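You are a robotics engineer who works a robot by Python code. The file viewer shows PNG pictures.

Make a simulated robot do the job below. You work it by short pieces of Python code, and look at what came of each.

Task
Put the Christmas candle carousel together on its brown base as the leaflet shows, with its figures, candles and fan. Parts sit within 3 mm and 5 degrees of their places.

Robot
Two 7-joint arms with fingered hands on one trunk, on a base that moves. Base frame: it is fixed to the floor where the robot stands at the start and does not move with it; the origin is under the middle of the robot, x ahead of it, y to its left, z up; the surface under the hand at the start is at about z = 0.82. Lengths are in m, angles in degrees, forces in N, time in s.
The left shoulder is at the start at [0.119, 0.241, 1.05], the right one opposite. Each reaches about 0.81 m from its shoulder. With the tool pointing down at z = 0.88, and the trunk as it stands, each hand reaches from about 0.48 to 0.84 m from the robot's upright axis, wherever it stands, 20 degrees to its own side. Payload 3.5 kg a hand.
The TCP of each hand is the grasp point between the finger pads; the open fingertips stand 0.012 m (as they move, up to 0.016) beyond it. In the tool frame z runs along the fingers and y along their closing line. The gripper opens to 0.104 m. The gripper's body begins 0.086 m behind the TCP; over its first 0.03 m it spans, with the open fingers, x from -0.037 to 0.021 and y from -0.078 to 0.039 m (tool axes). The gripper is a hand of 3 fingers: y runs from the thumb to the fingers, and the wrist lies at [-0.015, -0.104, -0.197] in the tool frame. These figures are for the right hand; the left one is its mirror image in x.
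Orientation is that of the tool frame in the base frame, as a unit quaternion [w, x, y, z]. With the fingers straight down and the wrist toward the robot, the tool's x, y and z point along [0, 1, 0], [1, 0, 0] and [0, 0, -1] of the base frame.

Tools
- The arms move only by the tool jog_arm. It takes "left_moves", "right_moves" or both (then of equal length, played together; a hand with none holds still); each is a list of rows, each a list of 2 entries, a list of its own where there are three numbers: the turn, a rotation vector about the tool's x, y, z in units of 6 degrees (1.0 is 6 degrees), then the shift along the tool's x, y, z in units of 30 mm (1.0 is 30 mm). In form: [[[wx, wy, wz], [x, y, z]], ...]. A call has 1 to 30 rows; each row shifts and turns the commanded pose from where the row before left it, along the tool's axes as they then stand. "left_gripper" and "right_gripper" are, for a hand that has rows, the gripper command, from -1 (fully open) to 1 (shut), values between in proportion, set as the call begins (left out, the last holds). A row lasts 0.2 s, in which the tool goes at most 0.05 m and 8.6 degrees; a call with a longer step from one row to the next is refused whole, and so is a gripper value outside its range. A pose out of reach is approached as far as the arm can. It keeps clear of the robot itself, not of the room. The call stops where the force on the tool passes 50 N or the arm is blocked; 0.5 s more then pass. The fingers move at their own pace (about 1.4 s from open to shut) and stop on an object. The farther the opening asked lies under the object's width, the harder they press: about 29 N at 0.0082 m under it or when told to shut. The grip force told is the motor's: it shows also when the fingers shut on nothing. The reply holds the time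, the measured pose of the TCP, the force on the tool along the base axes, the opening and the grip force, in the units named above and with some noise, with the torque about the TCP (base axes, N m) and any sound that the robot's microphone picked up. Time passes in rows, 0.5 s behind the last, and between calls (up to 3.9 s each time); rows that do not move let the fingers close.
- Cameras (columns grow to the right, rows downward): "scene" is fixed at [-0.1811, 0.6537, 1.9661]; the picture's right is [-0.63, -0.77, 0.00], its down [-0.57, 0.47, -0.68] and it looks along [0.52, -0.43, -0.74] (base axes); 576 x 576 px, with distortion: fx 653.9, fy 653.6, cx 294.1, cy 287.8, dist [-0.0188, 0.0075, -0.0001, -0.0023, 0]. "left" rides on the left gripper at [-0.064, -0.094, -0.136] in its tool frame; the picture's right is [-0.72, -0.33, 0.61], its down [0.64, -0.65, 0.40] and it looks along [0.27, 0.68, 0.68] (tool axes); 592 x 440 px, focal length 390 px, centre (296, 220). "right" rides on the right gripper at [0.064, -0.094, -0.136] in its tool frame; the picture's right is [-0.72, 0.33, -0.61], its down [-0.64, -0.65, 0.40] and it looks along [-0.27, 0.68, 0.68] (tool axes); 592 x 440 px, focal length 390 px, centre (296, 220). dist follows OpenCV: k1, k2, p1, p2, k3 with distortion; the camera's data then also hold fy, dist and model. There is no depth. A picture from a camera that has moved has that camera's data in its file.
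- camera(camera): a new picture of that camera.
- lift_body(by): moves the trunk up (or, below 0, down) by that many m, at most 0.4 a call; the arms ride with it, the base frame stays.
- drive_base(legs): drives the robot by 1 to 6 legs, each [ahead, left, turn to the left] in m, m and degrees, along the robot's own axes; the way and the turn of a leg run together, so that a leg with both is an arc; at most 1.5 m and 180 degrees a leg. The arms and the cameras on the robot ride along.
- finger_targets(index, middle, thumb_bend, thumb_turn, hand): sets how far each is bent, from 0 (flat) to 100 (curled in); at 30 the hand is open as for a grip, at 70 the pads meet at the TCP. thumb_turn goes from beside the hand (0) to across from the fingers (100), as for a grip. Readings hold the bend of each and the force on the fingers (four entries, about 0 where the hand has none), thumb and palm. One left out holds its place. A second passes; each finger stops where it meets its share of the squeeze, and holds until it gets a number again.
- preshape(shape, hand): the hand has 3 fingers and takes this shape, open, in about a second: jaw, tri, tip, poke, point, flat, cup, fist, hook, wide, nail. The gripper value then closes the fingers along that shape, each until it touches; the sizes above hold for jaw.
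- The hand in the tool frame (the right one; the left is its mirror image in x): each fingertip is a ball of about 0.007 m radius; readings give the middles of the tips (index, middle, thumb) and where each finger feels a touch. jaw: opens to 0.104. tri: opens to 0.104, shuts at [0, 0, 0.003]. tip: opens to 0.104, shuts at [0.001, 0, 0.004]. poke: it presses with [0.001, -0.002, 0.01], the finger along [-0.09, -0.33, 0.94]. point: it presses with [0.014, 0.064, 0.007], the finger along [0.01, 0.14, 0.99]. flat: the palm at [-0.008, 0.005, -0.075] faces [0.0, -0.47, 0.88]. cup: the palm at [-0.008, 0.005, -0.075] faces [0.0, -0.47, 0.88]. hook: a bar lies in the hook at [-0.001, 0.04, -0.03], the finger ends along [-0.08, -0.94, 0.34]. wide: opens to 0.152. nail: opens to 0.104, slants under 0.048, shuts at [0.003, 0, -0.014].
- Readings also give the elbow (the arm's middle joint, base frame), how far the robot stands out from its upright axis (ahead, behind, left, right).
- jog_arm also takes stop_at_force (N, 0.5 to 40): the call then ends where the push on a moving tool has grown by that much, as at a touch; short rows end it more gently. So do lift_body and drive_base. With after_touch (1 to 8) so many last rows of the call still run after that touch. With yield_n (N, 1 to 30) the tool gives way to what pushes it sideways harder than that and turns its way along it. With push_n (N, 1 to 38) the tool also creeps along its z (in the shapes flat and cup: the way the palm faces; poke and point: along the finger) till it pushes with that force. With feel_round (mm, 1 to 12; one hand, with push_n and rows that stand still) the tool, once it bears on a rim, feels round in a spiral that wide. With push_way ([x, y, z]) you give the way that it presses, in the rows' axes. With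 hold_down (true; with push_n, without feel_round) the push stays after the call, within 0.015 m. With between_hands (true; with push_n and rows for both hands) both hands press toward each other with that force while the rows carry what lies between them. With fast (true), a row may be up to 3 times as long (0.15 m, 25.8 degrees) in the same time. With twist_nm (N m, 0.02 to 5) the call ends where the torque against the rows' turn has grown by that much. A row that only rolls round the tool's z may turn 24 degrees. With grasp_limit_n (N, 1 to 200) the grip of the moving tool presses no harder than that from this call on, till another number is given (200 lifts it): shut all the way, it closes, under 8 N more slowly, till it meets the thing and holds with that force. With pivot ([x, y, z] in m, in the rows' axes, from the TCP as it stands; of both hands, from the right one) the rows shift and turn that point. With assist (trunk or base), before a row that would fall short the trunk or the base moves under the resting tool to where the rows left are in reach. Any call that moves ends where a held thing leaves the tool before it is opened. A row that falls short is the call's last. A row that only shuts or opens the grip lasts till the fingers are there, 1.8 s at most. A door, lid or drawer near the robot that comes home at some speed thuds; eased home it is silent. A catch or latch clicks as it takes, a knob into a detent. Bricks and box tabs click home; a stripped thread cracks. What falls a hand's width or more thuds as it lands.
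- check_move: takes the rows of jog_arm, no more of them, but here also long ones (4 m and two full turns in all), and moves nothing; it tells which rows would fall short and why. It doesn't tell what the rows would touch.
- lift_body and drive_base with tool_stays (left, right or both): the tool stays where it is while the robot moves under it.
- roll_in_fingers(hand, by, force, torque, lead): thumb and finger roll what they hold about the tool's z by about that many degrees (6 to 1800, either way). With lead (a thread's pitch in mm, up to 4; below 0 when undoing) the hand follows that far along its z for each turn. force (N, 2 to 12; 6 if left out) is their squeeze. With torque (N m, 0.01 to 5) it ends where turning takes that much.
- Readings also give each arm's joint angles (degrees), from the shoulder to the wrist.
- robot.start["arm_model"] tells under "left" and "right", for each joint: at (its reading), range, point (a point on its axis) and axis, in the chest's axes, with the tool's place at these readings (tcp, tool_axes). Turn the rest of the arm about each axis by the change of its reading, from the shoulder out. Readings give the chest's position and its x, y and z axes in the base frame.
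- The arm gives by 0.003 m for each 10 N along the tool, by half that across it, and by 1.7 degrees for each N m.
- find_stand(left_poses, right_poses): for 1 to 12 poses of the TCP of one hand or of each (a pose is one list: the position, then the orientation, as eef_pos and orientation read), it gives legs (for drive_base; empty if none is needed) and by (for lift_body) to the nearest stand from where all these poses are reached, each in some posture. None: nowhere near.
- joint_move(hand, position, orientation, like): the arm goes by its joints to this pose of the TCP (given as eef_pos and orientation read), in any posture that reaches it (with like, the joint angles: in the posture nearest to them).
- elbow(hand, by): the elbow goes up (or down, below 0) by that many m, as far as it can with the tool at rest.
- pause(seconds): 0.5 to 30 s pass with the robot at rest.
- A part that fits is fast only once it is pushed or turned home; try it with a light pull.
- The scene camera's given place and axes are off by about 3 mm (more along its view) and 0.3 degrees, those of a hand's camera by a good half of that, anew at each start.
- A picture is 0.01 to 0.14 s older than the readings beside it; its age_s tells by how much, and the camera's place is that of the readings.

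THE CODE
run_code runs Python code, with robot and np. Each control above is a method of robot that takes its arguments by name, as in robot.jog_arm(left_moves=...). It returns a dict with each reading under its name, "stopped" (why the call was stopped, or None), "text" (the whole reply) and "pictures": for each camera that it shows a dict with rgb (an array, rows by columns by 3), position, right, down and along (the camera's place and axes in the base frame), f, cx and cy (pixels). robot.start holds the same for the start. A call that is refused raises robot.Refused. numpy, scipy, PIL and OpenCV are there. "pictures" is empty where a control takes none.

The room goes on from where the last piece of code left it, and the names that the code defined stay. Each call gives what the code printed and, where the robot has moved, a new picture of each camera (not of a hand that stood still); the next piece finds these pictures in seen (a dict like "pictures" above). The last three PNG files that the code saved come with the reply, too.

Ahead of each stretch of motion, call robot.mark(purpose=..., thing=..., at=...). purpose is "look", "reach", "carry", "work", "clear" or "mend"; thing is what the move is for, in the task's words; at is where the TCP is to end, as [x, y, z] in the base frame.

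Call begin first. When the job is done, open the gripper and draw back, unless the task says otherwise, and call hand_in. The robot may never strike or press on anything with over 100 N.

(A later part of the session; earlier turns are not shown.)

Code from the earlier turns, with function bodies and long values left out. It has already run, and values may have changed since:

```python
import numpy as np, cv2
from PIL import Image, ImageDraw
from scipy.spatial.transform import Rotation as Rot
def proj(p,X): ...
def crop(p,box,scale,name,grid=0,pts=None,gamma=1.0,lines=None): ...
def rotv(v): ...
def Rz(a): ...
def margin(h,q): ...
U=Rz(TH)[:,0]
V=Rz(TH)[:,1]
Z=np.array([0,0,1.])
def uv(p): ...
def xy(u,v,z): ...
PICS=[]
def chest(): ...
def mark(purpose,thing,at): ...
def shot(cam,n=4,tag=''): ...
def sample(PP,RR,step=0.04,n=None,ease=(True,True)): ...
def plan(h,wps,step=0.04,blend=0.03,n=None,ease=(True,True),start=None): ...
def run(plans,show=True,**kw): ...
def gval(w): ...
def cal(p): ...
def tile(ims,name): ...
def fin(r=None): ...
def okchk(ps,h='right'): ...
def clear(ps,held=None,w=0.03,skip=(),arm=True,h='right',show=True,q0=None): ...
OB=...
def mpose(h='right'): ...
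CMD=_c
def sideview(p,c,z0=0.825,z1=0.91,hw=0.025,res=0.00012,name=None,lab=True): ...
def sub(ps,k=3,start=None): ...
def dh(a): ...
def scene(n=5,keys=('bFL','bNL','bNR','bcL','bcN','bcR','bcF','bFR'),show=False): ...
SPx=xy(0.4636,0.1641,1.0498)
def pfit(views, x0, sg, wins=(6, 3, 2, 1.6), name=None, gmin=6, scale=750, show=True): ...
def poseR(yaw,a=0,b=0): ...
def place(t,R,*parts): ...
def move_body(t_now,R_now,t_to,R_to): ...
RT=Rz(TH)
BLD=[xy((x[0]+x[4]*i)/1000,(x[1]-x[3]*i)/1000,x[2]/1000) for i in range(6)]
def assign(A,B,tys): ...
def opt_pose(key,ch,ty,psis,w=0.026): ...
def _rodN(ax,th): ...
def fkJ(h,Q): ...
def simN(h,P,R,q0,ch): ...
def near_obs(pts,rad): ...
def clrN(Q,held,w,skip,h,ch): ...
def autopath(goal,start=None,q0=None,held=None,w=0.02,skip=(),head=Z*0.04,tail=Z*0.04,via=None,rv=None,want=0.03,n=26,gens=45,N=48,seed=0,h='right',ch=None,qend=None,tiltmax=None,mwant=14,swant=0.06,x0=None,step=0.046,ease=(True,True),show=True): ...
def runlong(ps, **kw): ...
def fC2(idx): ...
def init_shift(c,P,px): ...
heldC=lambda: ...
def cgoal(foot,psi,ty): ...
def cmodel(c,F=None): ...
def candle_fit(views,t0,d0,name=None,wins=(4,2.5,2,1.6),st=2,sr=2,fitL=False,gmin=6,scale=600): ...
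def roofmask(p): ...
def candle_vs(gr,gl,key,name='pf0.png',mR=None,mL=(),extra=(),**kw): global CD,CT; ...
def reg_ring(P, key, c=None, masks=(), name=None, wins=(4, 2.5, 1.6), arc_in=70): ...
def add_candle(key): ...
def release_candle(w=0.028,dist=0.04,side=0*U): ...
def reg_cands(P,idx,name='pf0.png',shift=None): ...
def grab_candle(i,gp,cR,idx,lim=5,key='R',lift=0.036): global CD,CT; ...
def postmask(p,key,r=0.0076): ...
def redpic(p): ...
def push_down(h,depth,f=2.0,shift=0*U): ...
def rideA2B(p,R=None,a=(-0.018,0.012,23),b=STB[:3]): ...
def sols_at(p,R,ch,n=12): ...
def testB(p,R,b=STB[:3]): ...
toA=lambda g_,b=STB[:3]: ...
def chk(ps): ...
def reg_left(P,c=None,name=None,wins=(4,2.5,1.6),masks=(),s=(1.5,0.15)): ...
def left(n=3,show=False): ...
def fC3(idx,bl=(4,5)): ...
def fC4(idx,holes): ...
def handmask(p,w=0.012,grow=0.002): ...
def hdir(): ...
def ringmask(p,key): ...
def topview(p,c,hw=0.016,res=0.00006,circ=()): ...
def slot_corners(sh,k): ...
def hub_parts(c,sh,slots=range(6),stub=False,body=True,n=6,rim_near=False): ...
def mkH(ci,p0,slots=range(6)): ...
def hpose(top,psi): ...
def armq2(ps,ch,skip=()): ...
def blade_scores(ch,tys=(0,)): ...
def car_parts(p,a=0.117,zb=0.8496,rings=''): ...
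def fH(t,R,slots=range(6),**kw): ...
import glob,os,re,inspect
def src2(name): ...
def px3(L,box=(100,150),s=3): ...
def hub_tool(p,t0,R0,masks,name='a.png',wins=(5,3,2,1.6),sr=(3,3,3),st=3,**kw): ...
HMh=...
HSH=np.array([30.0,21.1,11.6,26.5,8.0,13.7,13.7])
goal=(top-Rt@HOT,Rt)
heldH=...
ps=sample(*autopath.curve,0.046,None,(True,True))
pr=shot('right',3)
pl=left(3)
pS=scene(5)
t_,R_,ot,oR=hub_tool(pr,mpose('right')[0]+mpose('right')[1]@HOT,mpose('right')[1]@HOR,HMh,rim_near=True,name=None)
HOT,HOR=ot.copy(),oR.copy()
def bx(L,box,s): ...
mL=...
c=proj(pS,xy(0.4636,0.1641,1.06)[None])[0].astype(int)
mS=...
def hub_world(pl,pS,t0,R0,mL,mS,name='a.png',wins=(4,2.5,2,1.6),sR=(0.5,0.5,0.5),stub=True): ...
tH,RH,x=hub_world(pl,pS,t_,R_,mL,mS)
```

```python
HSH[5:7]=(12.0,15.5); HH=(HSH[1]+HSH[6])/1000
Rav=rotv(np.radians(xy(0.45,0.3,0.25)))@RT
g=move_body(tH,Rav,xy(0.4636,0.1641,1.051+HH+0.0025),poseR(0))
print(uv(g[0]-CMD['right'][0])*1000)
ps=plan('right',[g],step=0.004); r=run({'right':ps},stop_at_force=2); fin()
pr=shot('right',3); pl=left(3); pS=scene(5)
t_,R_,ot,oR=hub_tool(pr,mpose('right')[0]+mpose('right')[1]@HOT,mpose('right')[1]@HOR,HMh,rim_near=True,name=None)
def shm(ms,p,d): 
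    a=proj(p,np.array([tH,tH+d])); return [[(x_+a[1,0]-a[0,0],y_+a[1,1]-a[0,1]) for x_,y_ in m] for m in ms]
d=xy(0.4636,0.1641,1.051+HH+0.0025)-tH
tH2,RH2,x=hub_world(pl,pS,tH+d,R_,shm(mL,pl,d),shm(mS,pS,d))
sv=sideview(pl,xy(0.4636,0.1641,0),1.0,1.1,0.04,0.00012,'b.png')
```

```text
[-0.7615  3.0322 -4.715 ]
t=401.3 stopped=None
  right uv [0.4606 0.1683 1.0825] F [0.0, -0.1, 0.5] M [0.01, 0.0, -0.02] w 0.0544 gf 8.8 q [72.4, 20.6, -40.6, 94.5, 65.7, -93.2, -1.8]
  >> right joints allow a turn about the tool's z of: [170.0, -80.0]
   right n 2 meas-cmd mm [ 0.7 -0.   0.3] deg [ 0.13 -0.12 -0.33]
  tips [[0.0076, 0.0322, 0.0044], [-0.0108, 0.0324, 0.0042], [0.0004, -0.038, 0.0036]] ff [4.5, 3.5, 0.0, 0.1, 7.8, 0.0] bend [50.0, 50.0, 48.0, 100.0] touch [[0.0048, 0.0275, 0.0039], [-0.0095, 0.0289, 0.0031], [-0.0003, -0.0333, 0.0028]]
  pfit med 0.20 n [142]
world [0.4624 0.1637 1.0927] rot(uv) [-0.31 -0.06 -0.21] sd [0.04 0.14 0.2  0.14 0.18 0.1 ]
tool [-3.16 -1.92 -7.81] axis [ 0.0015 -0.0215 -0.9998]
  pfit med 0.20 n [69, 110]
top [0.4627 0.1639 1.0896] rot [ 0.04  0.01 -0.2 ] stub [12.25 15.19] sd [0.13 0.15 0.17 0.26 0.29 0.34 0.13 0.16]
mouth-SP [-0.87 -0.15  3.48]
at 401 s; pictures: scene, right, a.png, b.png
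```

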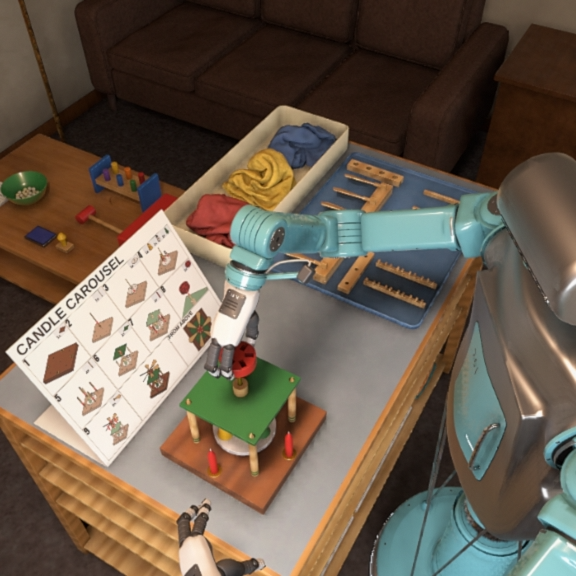

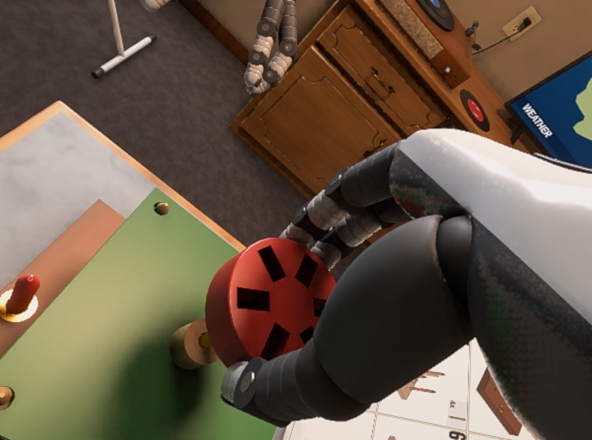

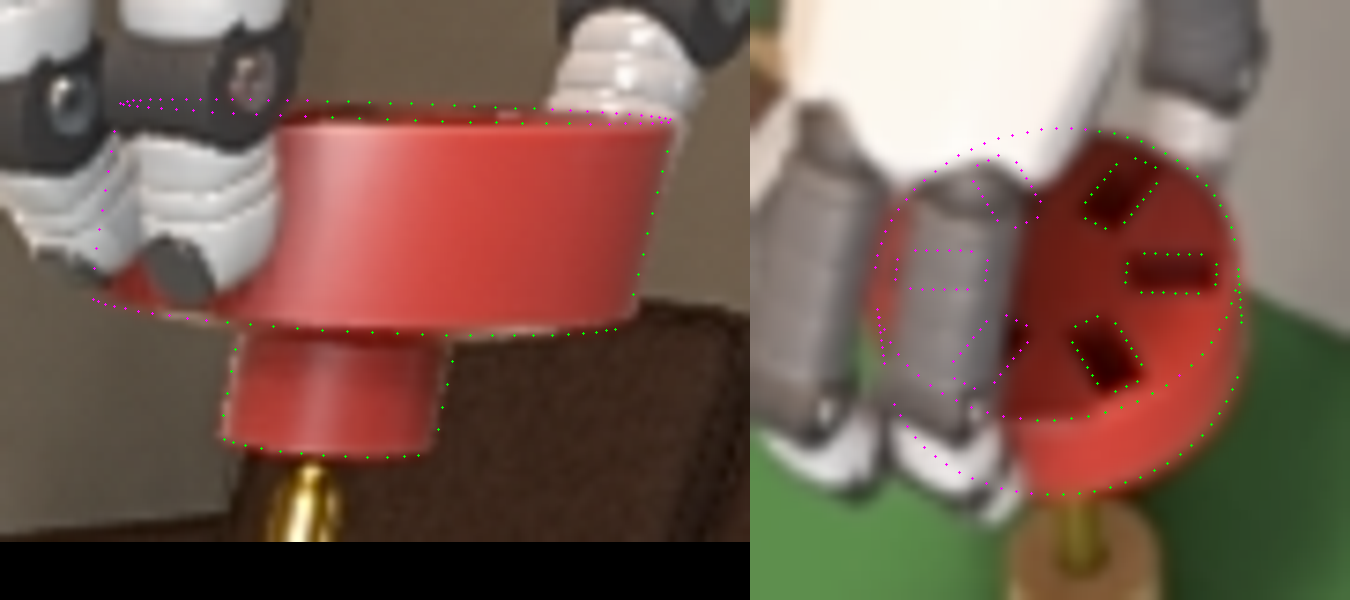

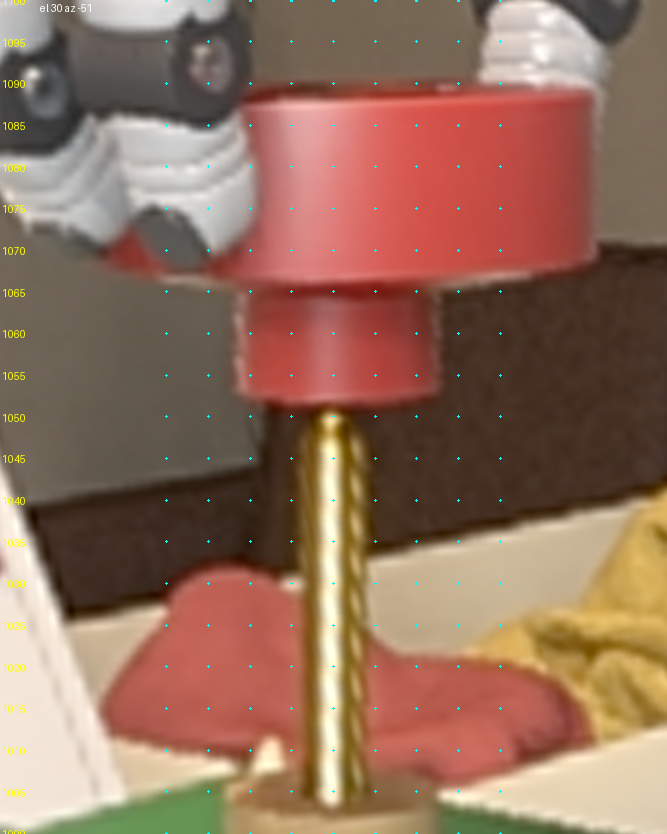

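```python
p0,R0=CMD['right']; s_=xy(0.0008,0.0002,0)
ps=[(p0+s_-Z*0.002,R0)]+[(p0+s_-Z*d,R0) for d in np.arange(0.006,0.0381,0.004)]
mark('carry','hub',ps[-1][0]+Z*0.006)
r=run({'right':ps},stop_at_force=2.0); fin()
print('down',(p0-mpose('right')[0])[2])
pl=left(3); sv=sideview(pl,xy(0.4636,0.1641,0),0.99,1.09,0.04,0.00012,'b.png')
```

```text
t=403.9 stopped=stopped in row 10 (right hand): the force on the tool changed by as much as was asked; the commanded pose now lies on the row's line, as far along as the tool got
  right uv [0.4621 0.1684 1.0512] F [0.2, 0.3, 0.6] M [0.04, 0.01, -0.01] w 0.0537 gf 9.5 q [68.5, 21.5, -41.6, 95.3, 63.7, -90.0, -3.1]
  >> right joints allow a turn about the tool's z of: [170.0, -80.0] | stopped in row 10 (right hand): the force on the tool changed by as much as was asked; the commanded pose now lies on the row's line, as far along as the tool got
   right n 10 meas-cmd mm [1.  0.  6.9] deg [ 0.16 -0.11 -0.28]
   (resync)
  tips [[0.0076, 0.0322, 0.0044], [-0.0106, 0.0315, 0.0048], [0.0004, -0.038, 0.0036]] ff [4.8, 3.9, 0.0, 0.0, 8.5, 0.0] bend [51.0, 51.0, 49.0, 100.0] touch [[0.0048, 0.0281, 0.0044], [-0.0092, 0.0276, 0.0045], [0.0003, -0.0333, 0.0032]]
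down 0.031124634352146963
at 404 s; pictures: scene, right, b.png
```

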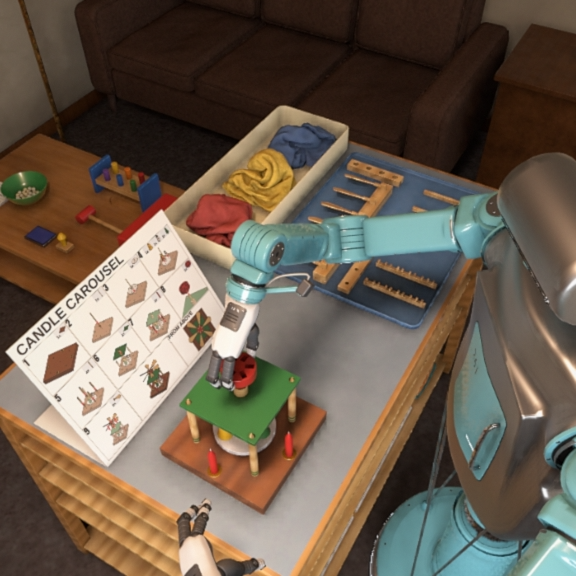

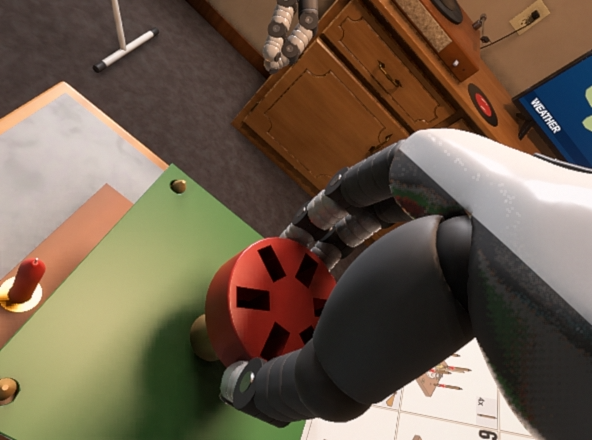

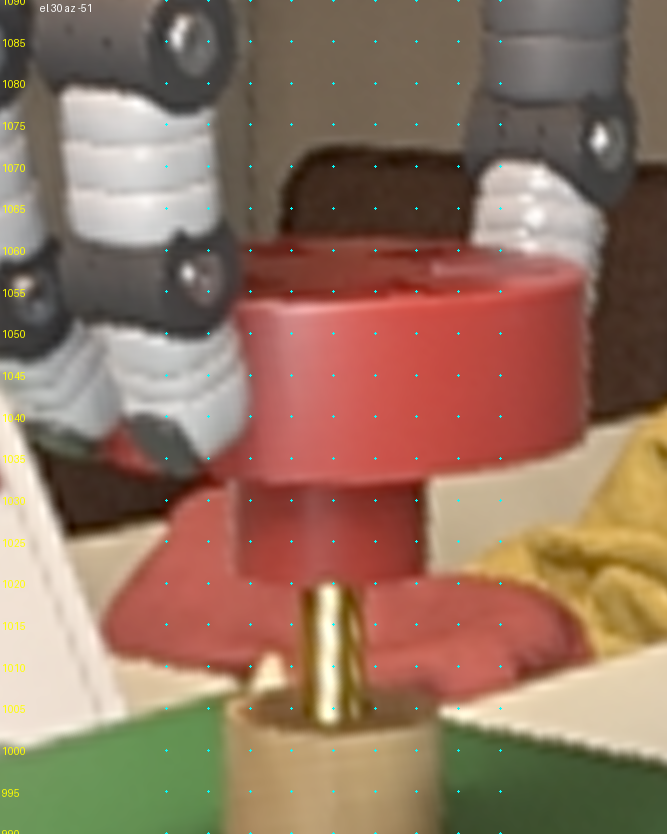

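```python
mark('work','hub',mpose('right')[0])
z0=mpose('right')[0][2]
r=run({'right':[CMD['right']]*5},push_n=5); fin(); print('dz',mpose('right')[0][2]-z0)
pr=shot('right',3); pl=left(3); pS=scene(5)
t_,R_,ot,oR=hub_tool(pr,mpose('right')[0]+mpose('right')[1]@HOT,mpose('right')[1]@HOR,HMh,rim_near=True,name=None)
d=xy(0.4636,0.1641,1.058)-tH
tH2,RH2,x=hub_world(pl,pS,tH+d,R_,shm(mL,pl,d),shm(mS,pS,d))
sv=sideview(pl,xy(0.4636,0.1641,0),0.99,1.09,0.04,0.00012,'b.png')
```

```text
t=405.3 stopped=None
  right uv [0.4612 0.1683 1.0525] F [0.2, -0.5, 3.9] M [0.03, 0.01, 0.0] w 0.0537 gf 9.0 q [68.4, 21.5, -41.6, 95.4, 63.7, -89.8, -3.2]
  >> right joints allow a turn about the tool's z of: [170.0, -80.0]
   right n 5 meas-cmd mm [-0.7  0.4  0.4] deg [ 0.36 -0.15 -0.15]
   (resync)
  tips [[0.0076, 0.0322, 0.0044], [-0.0106, 0.0315, 0.0048], [0.0004, -0.038, 0.0036]] ff [4.8, 4.0, 0.0, 0.0, 8.5, 0.0] bend [51.0, 51.0, 49.0, 100.0] touch [[0.0054, 0.0279, 0.0041], [-0.0093, 0.0275, 0.0037], [0.0001, -0.0328, 0.003]]
dz 0.0003657714297435888
  pfit med 0.18 n [139]
world [0.4631 0.1638 1.0613] rot(uv) [-0.67 -0.46 -0.64] sd [0.04 0.14 0.19 0.14 0.17 0.1 ]
tool [-2.78 -2.31 -8.97] axis [ 0.0077 -0.0124 -0.9999]
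  pfit med 0.30 n [75, 111]
top [0.463  0.1643 1.0583] rot [-0.17 -0.67 -0.87] stub [11.35 15.49] sd [0.12 0.15 0.08 0.21 0.22 0.36 0.2  0.15]
mouth-SP [ -0.13   0.06 -28.07]
at 405 s; pictures: scene, a.png, b.png
```

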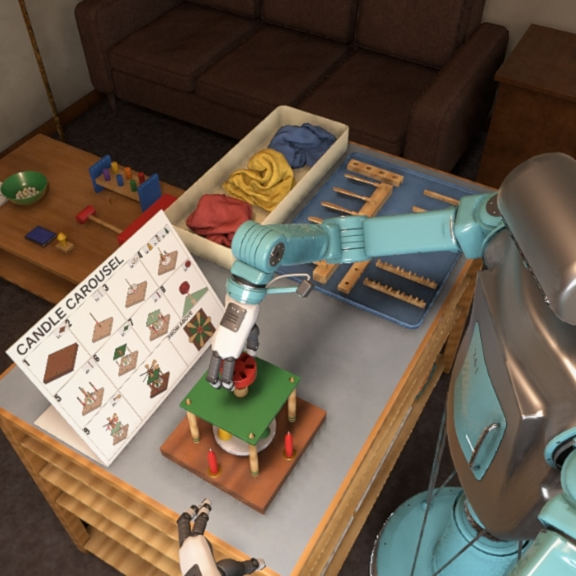

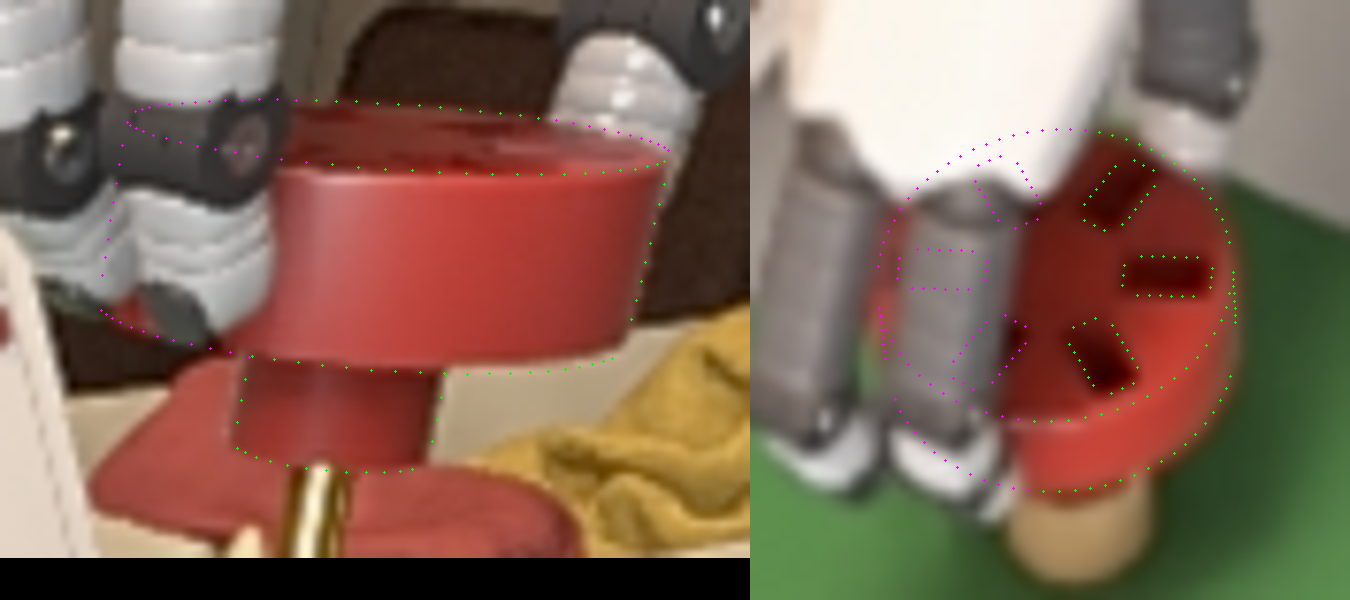

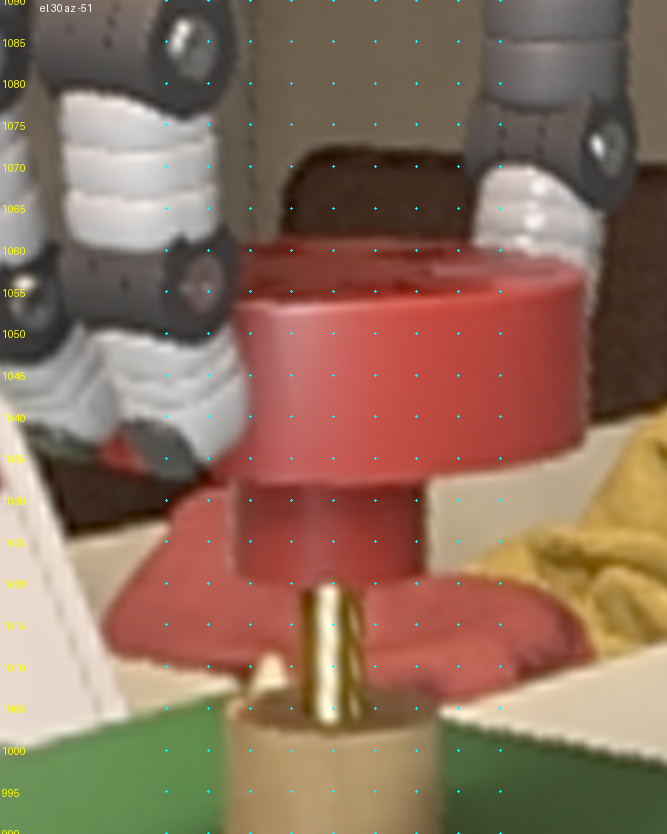

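```python
print(len(PICS), type(PICS))
items=list(PICS.items()) if isinstance(PICS,dict) else list(enumerate(PICS))
best=[]
for k,p in items:
    if p['cam']=='scene': continue
    for i,b in enumerate(BLD):
        d=b-p['position']; z=d@p['along']
        if z<0.05: continue
        c=proj(p,np.array([b,b+U*0.06]))
        if (c[:,0]>10).all() and (c[:,0]<582).all() and (c[:,1]>10).all() and (c[:,1]<430).all():
            best.append((np.linalg.norm(d),k,p['cam'],i,c[0].round(),uv(-d/np.linalg.norm(d)).round(2)))
best.sort(key=lambda t:t[0])
for b in best[:40]: print(b)
print(OB['brack'],OB['bl0'])
```

```text
261 <class 'list'>
(np.float64(0.0776417847372617), 225, 'right', 5, array([ 70., 170.]), array([-0.8 ,  0.25,  0.55]))
(np.float64(0.11845329622685143), 214, 'right', 5, array([223.,  42.]), array([-0.81, -0.4 ,  0.42]))
(np.float64(0.16963933520965555), 212, 'right', 5, array([46., 80.]), array([-0.7 , -0.17,  0.69]))
(np.float64(0.189991386647685), 95, 'right', 0, array([214., 148.]), array([-0.67,  0.24,  0.7 ]))
(np.float64(0.19305768135331142), 107, 'right', 1, array([245., 157.]), array([-0.68,  0.28,  0.68]))
(np.float64(0.20024500811044552), 108, 'right', 0, array([ 88., 120.]), array([-0.64, -0.06,  0.76]))
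(np.float64(0.20701134563211715), 82, 'right', 0, array([301., 187.]), array([-0.61,  0.48,  0.63]))
(np.float64(0.20711492981381974), 81, 'right', 0, array([301., 188.]), array([-0.61,  0.48,  0.63]))
(np.float64(0.2078630990844703), 105, 'right', 0, array([ 79., 125.]), array([-0.63, -0.08,  0.77]))
(np.float64(0.20786522520965706), 96, 'right', 0, array([192., 168.]), array([-0.62,  0.22,  0.75]))
(np.float64(0.20843684266759033), 108, 'right', 1, array([227., 180.]), array([-0.63,  0.27,  0.73]))
(np.float64(0.2148458780832508), 105, 'right', 1, array([216., 182.]), array([-0.62,  0.24,  0.75]))
(np.float64(0.21708118357989065), 93, 'right', 0, array([182., 180.]), array([-0.59,  0.21,  0.78]))
(np.float64(0.21791171785540012), 95, 'right', 1, array([323., 204.]), array([-0.59,  0.53,  0.61]))
(np.float64(0.22070692989591714), 84, 'right', 0, array([276., 204.]), array([-0.57,  0.45,  0.68]))
(np.float64(0.2231535279510796), 107, 'right', 2, array([351., 207.]), array([-0.59,  0.55,  0.59]))
(np.float64(0.22473190587818373), 250, 'right', 2, array([403., 279.]), array([-0.54, -0.64,  0.55]))
(np.float64(0.2255807653346236), 249, 'right', 2, array([406., 281.]), array([-0.54, -0.64,  0.54]))
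(np.float64(0.23066279092326417), 79, 'right', 0, array([264., 215.]), array([-0.55,  0.43,  0.72]))
(np.float64(0.23076065761918554), 150, 'right', 0, array([281.,  53.]), array([-0.87, -0.05,  0.49]))
(np.float64(0.23346750938223546), 96, 'right', 1, array([297., 217.]), array([-0.56,  0.49,  0.67]))
(np.float64(0.23684512189888032), 108, 'right', 2, array([328., 223.]), array([-0.56,  0.52,  0.64]))
(np.float64(0.23891508070861323), 150, 'right', 1, array([365., 140.]), array([-0.85,  0.24,  0.48]))
(np.float64(0.2398545986217667), 246, 'right', 2, array([372., 289.]), array([-0.5 , -0.61,  0.61]))
(np.float64(0.24168631524293238), 105, 'right', 2, array([316., 224.]), array([-0.56,  0.5 ,  0.66]))
(np.float64(0.24168892635183342), 93, 'right', 1, array([285., 225.]), array([-0.54,  0.47,  0.7 ]))
(np.float64(0.24740042621736216), 149, 'right', 0, array([247.,  90.]), array([-0.81, -0.05,  0.58]))
(np.float64(0.24821584594060558), 82, 'right', 1, array([385., 233.]), array([-0.52,  0.68,  0.52]))
(np.float64(0.2482824477854749), 81, 'right', 1, array([385., 233.]), array([-0.51,  0.68,  0.52]))
(np.float64(0.25456599234292826), 149, 'right', 1, array([327., 167.]), array([-0.79,  0.22,  0.57]))
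(np.float64(0.25963653322080116), 84, 'right', 1, array([359., 244.]), array([-0.49,  0.65,  0.58]))
(np.float64(0.2611056239054478), 95, 'right', 2, array([403., 245.]), array([-0.5 ,  0.7 ,  0.51]))
(np.float64(0.2649758305075155), 150, 'right', 2, array([437., 214.]), array([-0.77,  0.47,  0.43]))
(np.float64(0.26762953129744516), 107, 'right', 3, array([430., 244.]), array([-0.5 ,  0.71,  0.49]))
(np.float64(0.2679027472397239), 79, 'right', 1, array([346., 253.]), array([-0.48,  0.62,  0.62]))
(np.float64(0.27292496198127564), 250, 'right', 1, array([415., 201.]), array([-0.44, -0.78,  0.45]))
(np.float64(0.27364710320140895), 249, 'right', 1, array([418., 202.]), array([-0.44, -0.78,  0.45]))
(np.float64(0.27405846876315865), 96, 'right', 2, array([375., 254.]), array([-0.48,  0.66,  0.57]))
(np.float64(0.27500688686435504), 244, 'right', 2, array([320., 314.]), array([-0.45, -0.53,  0.72]))
(np.float64(0.27546514408830497), 151, 'right', 0, array([228., 183.]), array([-0.67,  0.07,  0.74]))
('b', array([ 0.6713, -0.2536,  0.8395]), array([[ 0.9415, -0.3371,  0.    ],
       [ 0.3371,  0.9415,  0.    ],
       [ 0.    ,  0.    ,  1.    ]]), array([0.0205, 0.192 , 0.0145])) ('b', array([ 0.6613, -0.0742,  0.859 ]), array([[ 0.9415, -0.3371,  0.    ],
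       [ 0.3371,  0.9415,  0.    ],
       [ 0.    ,  0.    ,  1.    ]]), array([0.063 , 0.0235, 0.014 ]))
at 405 s; pictures: none, as the robot has not moved
```

```python
def bcrop(k,i,sc=5,m=25):
    p=PICS[k]; b=BLD[i]; c=proj(p,np.array([b-U*0.015,b+U*0.12,b-Z*0.02,b+U*0.1+V*0.025,b+U*0.1-V*0.025-Z*0.025]))
    lo=np.maximum(c.min(0)-m,0).astype(int); hi=np.minimum(c.max(0)+m,(592,440)).astype(int)
    return crop(p,(*lo,*hi),min(sc,700/max(hi-lo)),None,gamma=0.8)
tile([bcrop(95,0),bcrop(107,1)],'a.png'); tile([bcrop(82,0),bcrop(108,0)],'b.png')
tile([crop(PICS[250],(270,330,480,440),3.5,None,gamma=0.8),crop(PICS[249],(270,330,480,440),3.5,None,gamma=0.8)],'c.png')
```

```text
at 405 s; pictures: a.png, b.png, c.png
```

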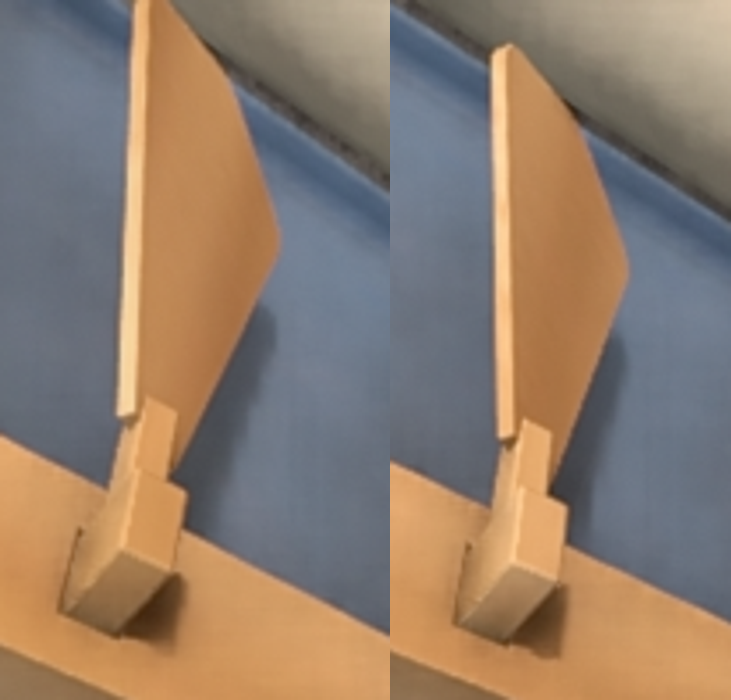

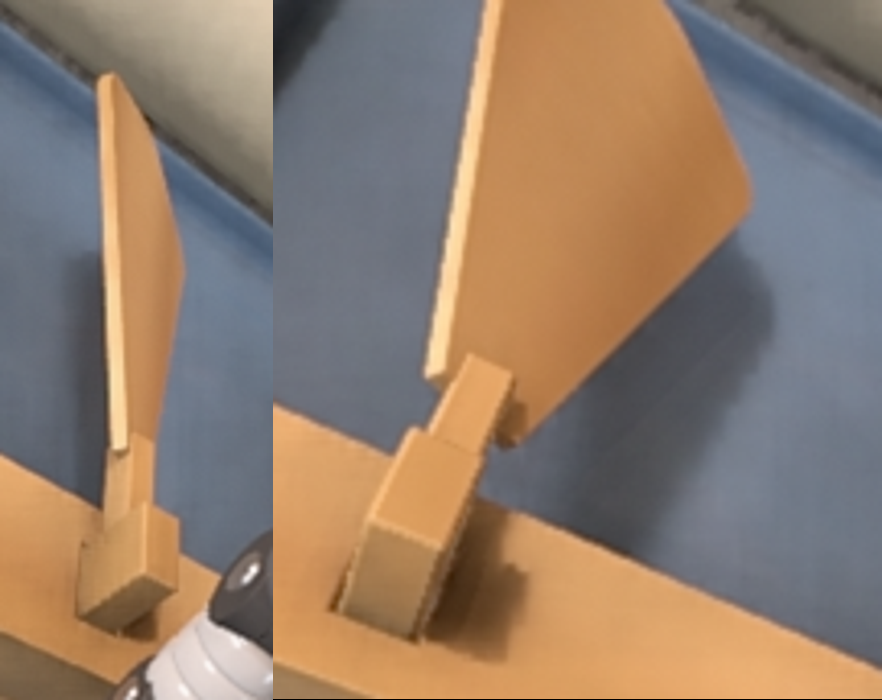

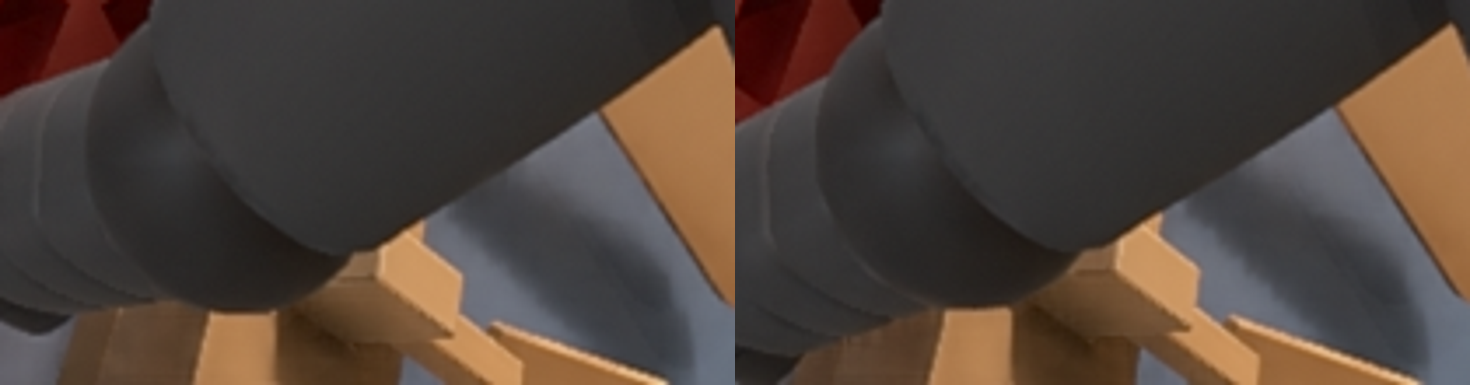

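```python
open('lib19.py','w').write('''
from scipy.spatial import ConvexHull
# blade shape (mm): lb,wb, ws,zt,zb,xs, zs,gam,x0,w0,x1,w1,x3,w3,th, hb
def blade_solids(s,hb=None):
    lb,wb,ws,zt,zb,xs,zs,gam,x0,w0,x1,w1,x3,w3,th,hb0=s; hb=hb0 if hb is None else hb
    def box(lo,hi):
        Vv=np.array([[(lo,hi)[i][0],(lo,hi)[j][1],(lo,hi)[k][2]] for i in (0,1) for j in (0,1) for k in (0,1)],float)
        return Vv/1000,[(0,1),(2,3),(4,5),(6,7),(0,2),(1,3),(4,6),(5,7),(0,4),(1,5),(2,6),(3,7)]
    e=np.array([0,np.cos(np.radians(gam)),np.sin(np.radians(gam))]); nrm=np.cross([1,0,0],e); o=np.array([0,0,-zs])
    Pp=[(x0,w0),(x1,w1),(x3,w3),(x3,-w3),(x1,-w1),(x0,-w0)]
    Vv=np.array([o+np.array([a,0,0])+e*b+nrm*sg*th/2 for sg in (1,-1) for a,b in Pp])/1000
    E=[(i,(i+1)%6) for i in range(6)]+[(6+i,6+(i+1)%6) for i in range(6)]
    return [box((-lb/2,-wb/2,-hb),(lb/2,wb/2,0)),box((lb/2-1,-ws/2,-zb),(xs,ws/2,-zt)),(Vv,E)]
def edge_samples(sol,ds=0.0018,ns=None):
    P=[];T=[];I=[]; k=0; out=[]
    for si,(Vv,E) in enumerate(sol):
        for ei,(a,b) in enumerate(E):
            L=np.linalg.norm(Vv[b]-Vv[a]); n=ns[k] if ns is not None else int(np.clip(L/ds,2,22)); out.append(n); k+=1
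            tr=min(0.25,0.0009/max(L,1e-6)); f=np.linspace(tr,1-tr,n)[:,None]; P.append(Vv[a]+f*(Vv[b]-Vv[a])); T.append(np.tile((Vv[b]-Vv[a])/max(L,1e-9),(n,1))); I+=[(si,ei)]*n
    return np.vstack(P),np.vstack(T),np.array(I),out
def hidden(P,c,Vv,eps=0.00012):
    Eq=ConvexHull(Vv).equations; d=c-P; num=-(P@Eq[:,:3].T+Eq[:,3]+eps); den=d@Eq[:,:3].T
    with np.errstate(divide='ignore',invalid='ignore'): t=num/den
    t0=np.where(den<0,t,-np.inf).max(1); t1=np.where(den>0,t,np.inf).min(1); par=((np.abs(den)<1e-15)&(num<0)).any(1)
    return (np.maximum(t0,0)<np.minimum(t1,1))&~par
def vis_blade(s,c,occ=(),hb=None,parts=(0,1,2),bottom=False):
    sol=blade_solids(s,hb); P,T,I,ns=edge_samples(sol); ok=np.isin(I[:,0],parts)
    for Vv in [q[0] for q in sol]+list(occ): ok&=~hidden(P,c,Vv)
    if not bottom: ok&=~((I[:,0]==0)&np.isin(I[:,1],(4,6,8,10)))
    return ok,ns
def blade_pts(s,ns,hb=None):
    P,T,I,_=edge_samples(blade_solids(s,hb),ns=ns); return P,T
''')
exec(open('lib19.py').read())
B0=np.array([14.6,7.2,6,5,11,27,8,31,23,8,102,25,118,6,2.0,15.])
def show_blade(p,t,R,s,name=None,sc=6,hb=None,occ=(),m=15,bottom=False):
    ok,ns=vis_blade(s,R.T@(p['position']-t),occ,hb,bottom=bottom); P,T=blade_pts(s,ns,hb); c=proj(p,P[ok]@R.T+t)
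    H_,W_=p['rgb'].shape[:2]; lo=np.maximum(c.min(0)-m,0).astype(int); hi=np.minimum(c.max(0)+m,(W_,H_)).astype(int); sc=min(sc,900/max(hi-lo))
    im=crop(p,(*lo,*hi),sc,None,gamma=0.8); d=ImageDraw.Draw(im)
    for u_,v_ in c: a,b=(u_+.5-lo[0])*sc,(v_+.5-lo[1])*sc; d.ellipse([a-1,b-1,a+1,b+1],fill=(0,80,255))
    if name: im.save(name)
    return im
tile([show_blade(cal(PICS[k]),BLD[i],poseR(1.3),B0) for k,i in [(95,0),(107,1),(108,0),(108,1)]],'a.png')
```

```text
at 405 s; pictures: a.png
```

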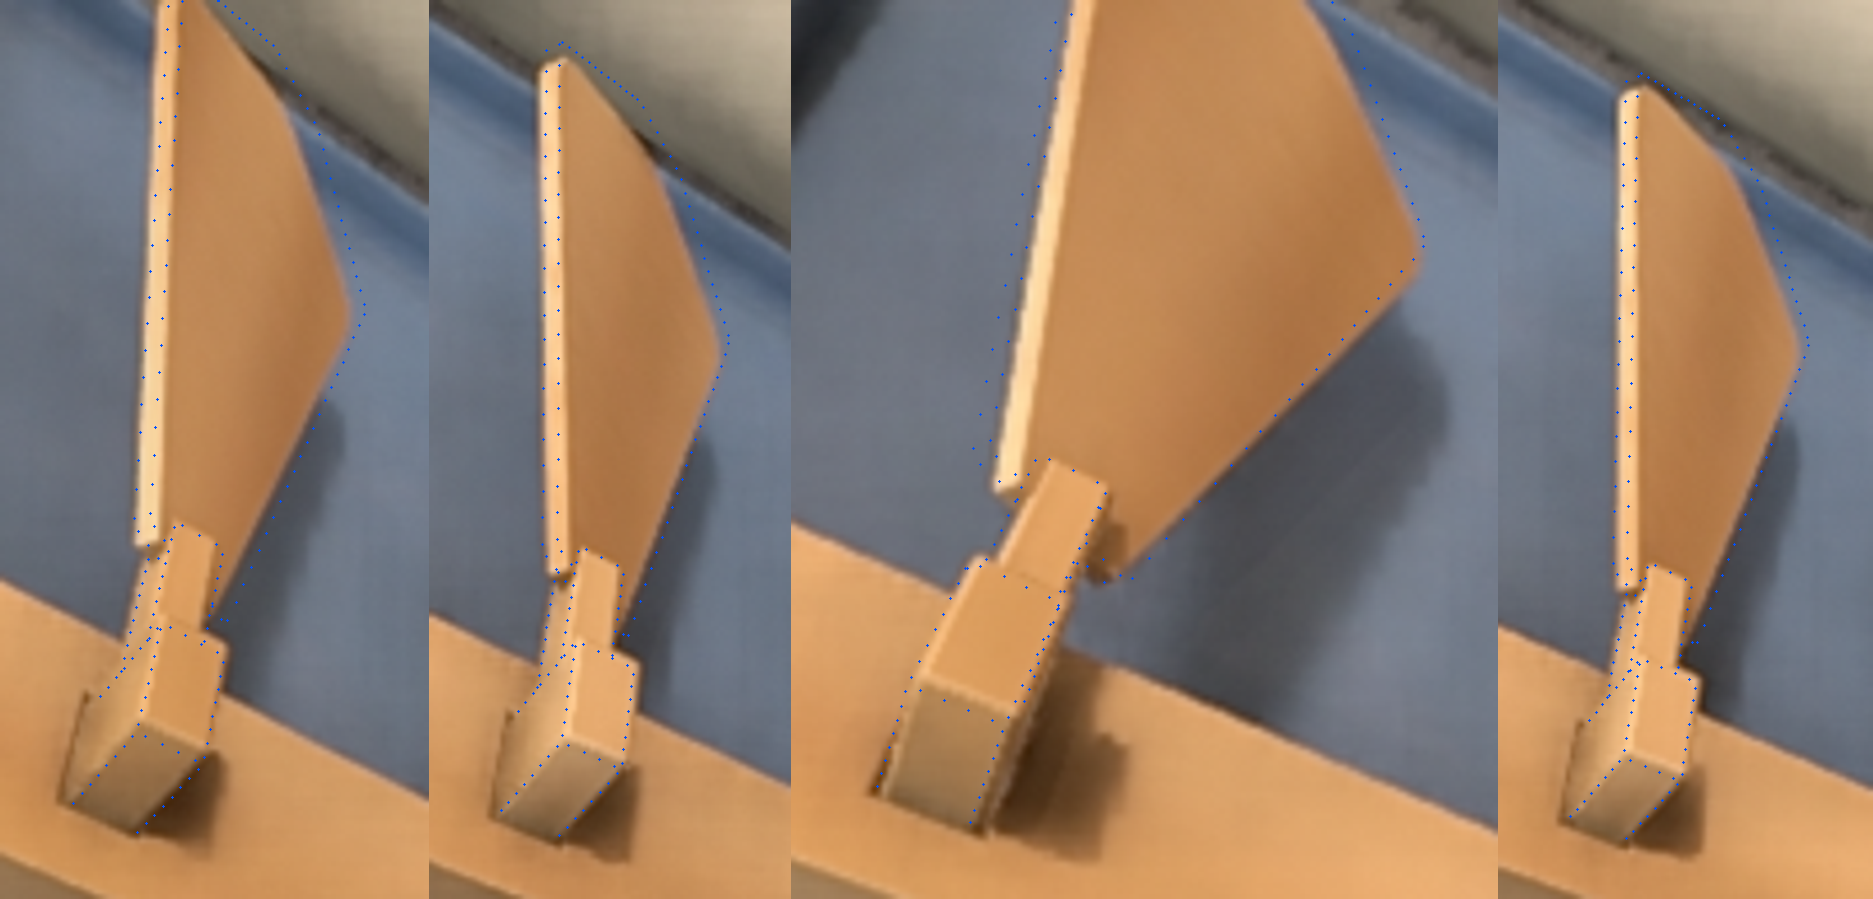

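```python
import time
B0[13]=0.5; B0[9]=7
VW=[(95,0),(95,1),(107,1),(107,2),(108,0),(108,1),(108,2),(96,0),(96,1),(93,0),(150,0),(150,1)]
KS=sorted({k for k,i in VW}); CP={k:cal(PICS[k]) for k in KS}
nb=3; iS=slice(0,16)
def bpose(x,i): y=x[16+6*i:22+6*i]; return BLD[i]+xy(*y[:3])/1000, rotv(np.radians(xy(*y[3:])))@poseR(1.3)
def cpose(x,k): j=KS.index(k); y=x[16+6*nb+3*j:19+6*nb+3*j]; return xy(*y)/1000
def mkB(k,i,xv):
    t,R=bpose(xv,i); t=t+cpose(xv,k); ok,ns=vis_blade(xv[iS],R.T@(CP[k]['position']-t),bottom=True)
    def fn(x,p):
        t,R=bpose(x,i); t=t+cpose(x,k); P,T=blade_pts(x[iS],ns); return p,P[ok]@R.T+t,T[ok]@R.T
    return (CP[k],fn,[])
x=np.r_[B0,np.zeros(6*nb+3*len(KS))]; sg=np.r_[[1,.6,1,1.5,2,3,2,3,3,2,4,3,4,.3,.5,2],[1,1,.3,1.5,2.5,1.5]*nb,[1.2,1.2,1.0]*len(KS)]
t0=time.time()
for wins in [(3,),(2,),(1.6,)]:
    x,sd=pfit([mkB(k,i,x) for k,i in VW],x,sg,wins=wins,gmin=4); print(time.time()-t0)
print(dict(zip('lb,wb,ws,zt,zb,xs,zs,gam,x0,w0,x1,w1,x3,w3,th,hb'.split(','),zip(x[:16].round(2).tolist(),sd[:16].round(2).tolist()))))
print(x[16:16+6*nb].reshape(-1,6).round(2)); print(x[16+6*nb:].reshape(-1,3).round(2))
XB=x.copy()
tile([show_blade(CP[k],bpose(x,i)[0]+cpose(x,k),bpose(x,i)[1],x[iS],bottom=True) for k,i in [(95,0),(107,1),(108,0),(150,0)]],'a.png')
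```

```text
pfit med 0.30 n [186, 190, 196, 165, 160, 195, 180, 196, 194, 196, 140, 191]
42.89888858795166
  pfit med 0.18 n [188, 182, 198, 167, 160, 197, 173, 195, 196, 196, 149, 190]
67.96481895446777
  pfit med 0.16 n [184, 175, 191, 155, 156, 191, 166, 191, 189, 190, 143, 182]
90.9827516078949
{'lb': (15.32, 0.08), 'wb': (7.04, 0.03), 'ws': (5.8, 0.05), 'zt': (6.68, 0.07), 'zb': (12.4, 0.1), 'xs': (28.93, 0.13), 'zs': (9.18, 0.08), 'gam': (30.6, 0.14), 'x0': (22.69, 0.13), 'w0': (5.95, 0.04), 'x1': (106.19, 0.33), 'w1': (25.76, 0.08), 'x3': (119.37, 0.4), 'w3': (0.97, 0.25), 'th': (2.87, 0.02), 'hb': (16.86, 0.09)}
[[ 0.54 -0.51  0.44  1.44  2.17 -0.3 ]
 [ 0.58 -0.46  0.06  1.27  1.99 -0.38]
 [-0.29 -0.72 -0.29  1.34  1.6  -0.14]]
[[ 0.35 -0.61  0.54]
 [ 0.69  0.51  0.05]
 [-0.99 -0.39  1.27]
 [ 0.51 -0.23  0.06]
 [ 0.41 -0.08 -0.1 ]
 [ 0.21 -1.64  0.51]]
at 405 s; pictures: none, as the robot has not moved
```

```python
x=XB
tile([show_blade(CP[k],bpose(x,i)[0]+cpose(x,k),bpose(x,i)[1],x[iS],bottom=True) for k,i in [(95,0),(107,1),(108,0),(150,0)]],'d.png')
```

```text
at 405 s; pictures: none, as the robot has not moved
```

```python
print([(f,os.path.getsize(f),Image.open(f).size) for f in ('a.png','d.png')])
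im=Image.open('d.png'); im.resize((int(im.width*0.8),int(im.height*0.8))).save('b.png'); print(os.path.abspath('b.png'))
```

```text
[('a.png', 682475, (2129, 900)), ('d.png', 682475, (2129, 900))]
/workdir/runs/start0/b.png
at 405 s; pictures: b.png
```

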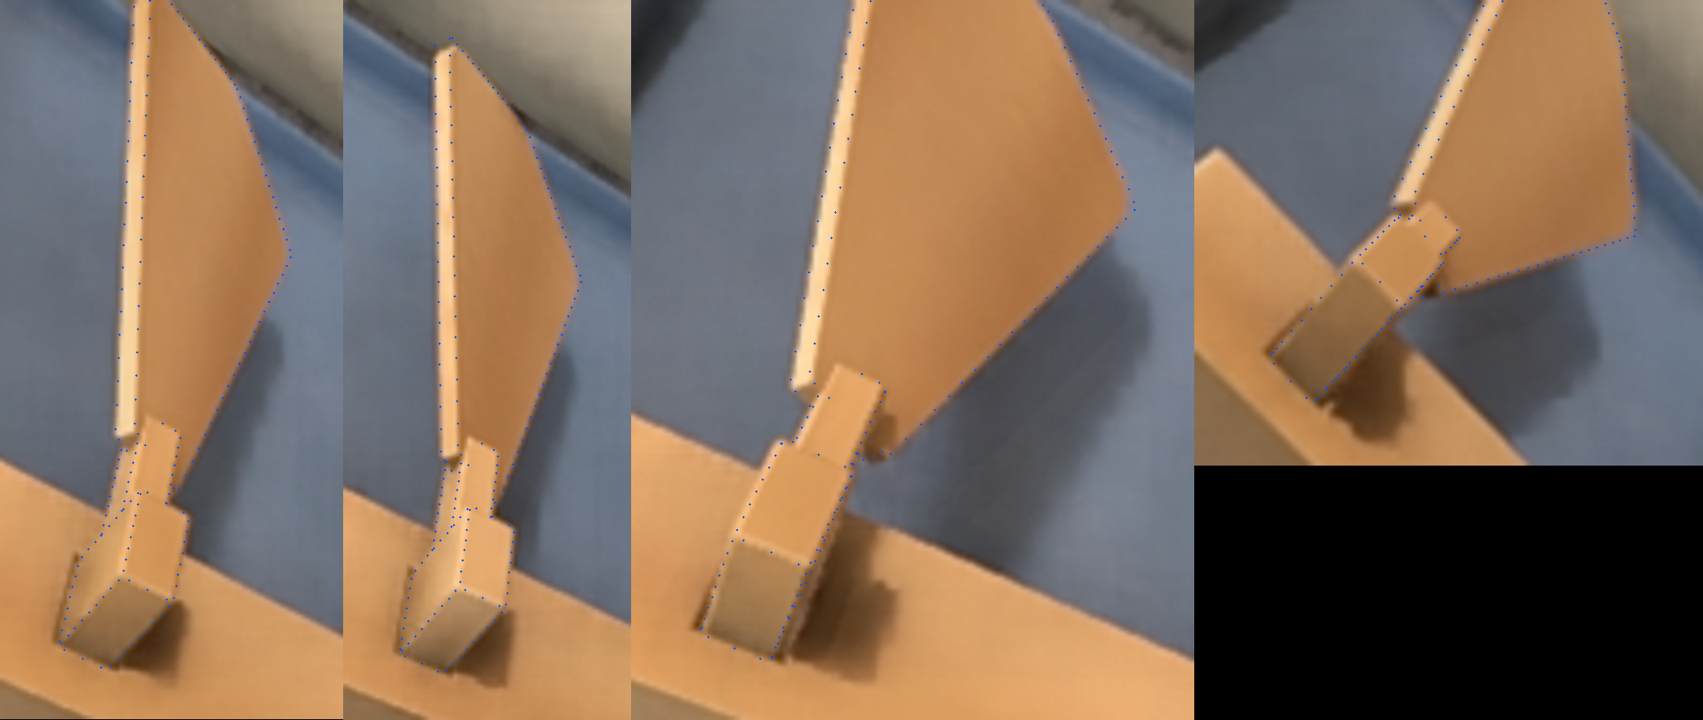

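```python
BS=XB[:16].copy(); BS[0]=14.6; BS[15]=16.2
HUBP=xy(0.4632,0.1642,1.0583)
def bgrip(t,R,typ,xg,zg,tilt=0):
    Rb=np.diag([-1,1,-1.]) if typ=='P' else np.diag([1,-1,-1.])
    Rt=R@rotv(np.array([0,np.radians(tilt),0]))@Rb
    return (t+R@np.array([xg,0,zg])/1000-Rt@np.array([0,0,0.003]),Rt)
def slotpose(d,hub=None,Rh=None,up=0.016):
    hub=HUBP if hub is None else hub; Rh=poseR(0) if Rh is None else Rh; R=Rh@Rz(d); return hub+R@np.array([0.01905,0,up]),R
ch=chest()
for typ in 'PM':
    for d in (-90,-30,30,90,150,-150):
        g=bgrip(*slotpose(d),typ,4,-7); S=sols_at(g[0],g[1],ch)
        print(typ,d,[(q.round(0).astype(int).tolist(),int(np.min(margin('right',q)))) for q in S])
for typ in 'PM':
    for i in range(6):
        g=bgrip(BLD[i],poseR(1.1),typ,4,-7); S=sols_at(g[0],g[1],ch)
        print(typ,i,[(q.round(0).astype(int).tolist(),int(np.min(margin('right',q)))) for q in S])
```

```text
P -90 [([123, 18, -111, 102, 78, -88, 115], 27), ([123, 18, -111, 102, -102, 88, -65], 27)]
P -30 [([87, 35, -68, 104, 63, -79, 39], 36), ([87, 35, -68, 104, -117, 79, -141], 30)]
P 30 [([92, 26, -72, 71, 106, -77, -43], 38), ([92, 26, -72, 71, -74, 77, 137], 35)]
P 90 []
P 150 []
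P -150 [([123, -5, -121, 68, 111, -105, 152], 9), ([123, -5, -121, 68, -69, 105, -28], 9)]
M -90 [([111, 8, -117, 43, 152, -101, -115], 12), ([111, 8, -117, 43, -28, 101, 65], 13)]
M -30 []
M 30 [([117, -10, -124, 49, 107, -107, 140], 7), ([117, -10, -124, 49, -73, 107, -40], 7)]
M 90 [([120, 10, -110, 91, 78, -88, 112], 26), ([120, 10, -110, 91, -102, 88, -68], 26)]
M 150 [([87, 29, -69, 106, 60, -82, 45], 32), ([87, 29, -69, 106, -120, 82, -135], 32)]
M -150 [([90, 32, -70, 87, 104, -75, -34], 40), ([113, 33, -106, 87, -51, 56, 136], 36)]
P 0 [([-9, 58, 23, 86, 95, -82, -76], 32), ([-9, 58, 23, 86, -85, 82, 104], 32)]
P 1 [([-22, 67, 27, 75, 109, -79, -89], 36), ([-22, 67, 27, 75, -71, 79, 91], 36)]
P 2 [([-29, 75, 23, 60, 124, -79, -105], 35), ([-29, 75, 23, 60, -56, 79, 75], 35)]
P 3 [([13, 80, -32, 30, 139, -89, -125], 25), ([31, 82, -64, 30, -27, 87, 52], 27)]
P 4 []
P 5 []
M 0 [([90, 73, -113, 104, 66, -97, 158], 13), ([90, 73, -113, 104, -114, 97, -22], 18)]
M 1 [([87, 83, -110, 104, 61, -93, 150], 21), ([87, 83, -110, 104, -119, 93, -30], 21)]
M 2 [([-23, 77, 10, 101, 47, -98, 132], 17), ([-23, 77, 10, 101, -133, 98, -48], 17)]
M 3 [([36, 12, 67, 94, -50, -87, 40], 28), ([36, 12, 67, 94, 130, 87, -140], 28)]
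M 4 [([36, 21, 73, 84, -47, -82, 37], 33), ([36, 21, 73, 84, 133, 82, -143], 28)]
M 5 [([36, 32, 78, 70, -45, -75, 36], 39), ([36, 32, 78, 70, 135, 75, -144], 27)]
at 405 s; pictures: none, as the robot has not moved
```

```python
OB['hub']=('c',HUBP-Z*0.0105,HUBP-Z*0.0105,0.0105)
OB['hubb']=('b',HUBP-Z*0.0105,RT.copy(),np.array([0.028,0.028,0.0105]))
p0,R0=mpose('right'); p0=CMD['right'][0]; R0=CMD['right'][1]
ps=[(p0,R0),(p0+Z*0.0005,R0),(p0+Z*0.002,R0),(p0+Z*0.010,R0),(p0+Z*0.024,R0),(p0+Z*0.036,R0)]
mark('clear','hub',ps[-1][0])
r=run({'right':ps},right_gripper=gval(0.074)); fin()
pr=shot('right',3); pl=left(3); pS=scene(5)
crop(pr,(0,0,592,440),1.6,'a.png')
```

```text
t=407.7 stopped=None
  right uv [0.4603 0.1688 1.0836] F [0.2, -0.6, 0.9] M [-0.01, 0.02, 0.0] w 0.0733 gf 0.0 q [72.6, 20.5, -40.5, 94.2, 65.7, -93.3, -1.9]
  >> right joints allow a turn about the tool's z of: [170.0, -80.0]
   right n 6 meas-cmd mm [-0.  -0.2 -3.7] deg [ 0.11 -0.1  -0.29]
  tips [[0.0051, 0.0432, 0.0045], [-0.011, 0.0437, 0.0046], [0.0002, -0.0462, 0.0031]] ff [0.0, 0.1, 0.0, 0.0, 0.0, 0.0] bend [41.0, 42.0, 42.0, 99.0] touch None
at 408 s; pictures: scene, right, a.png
```

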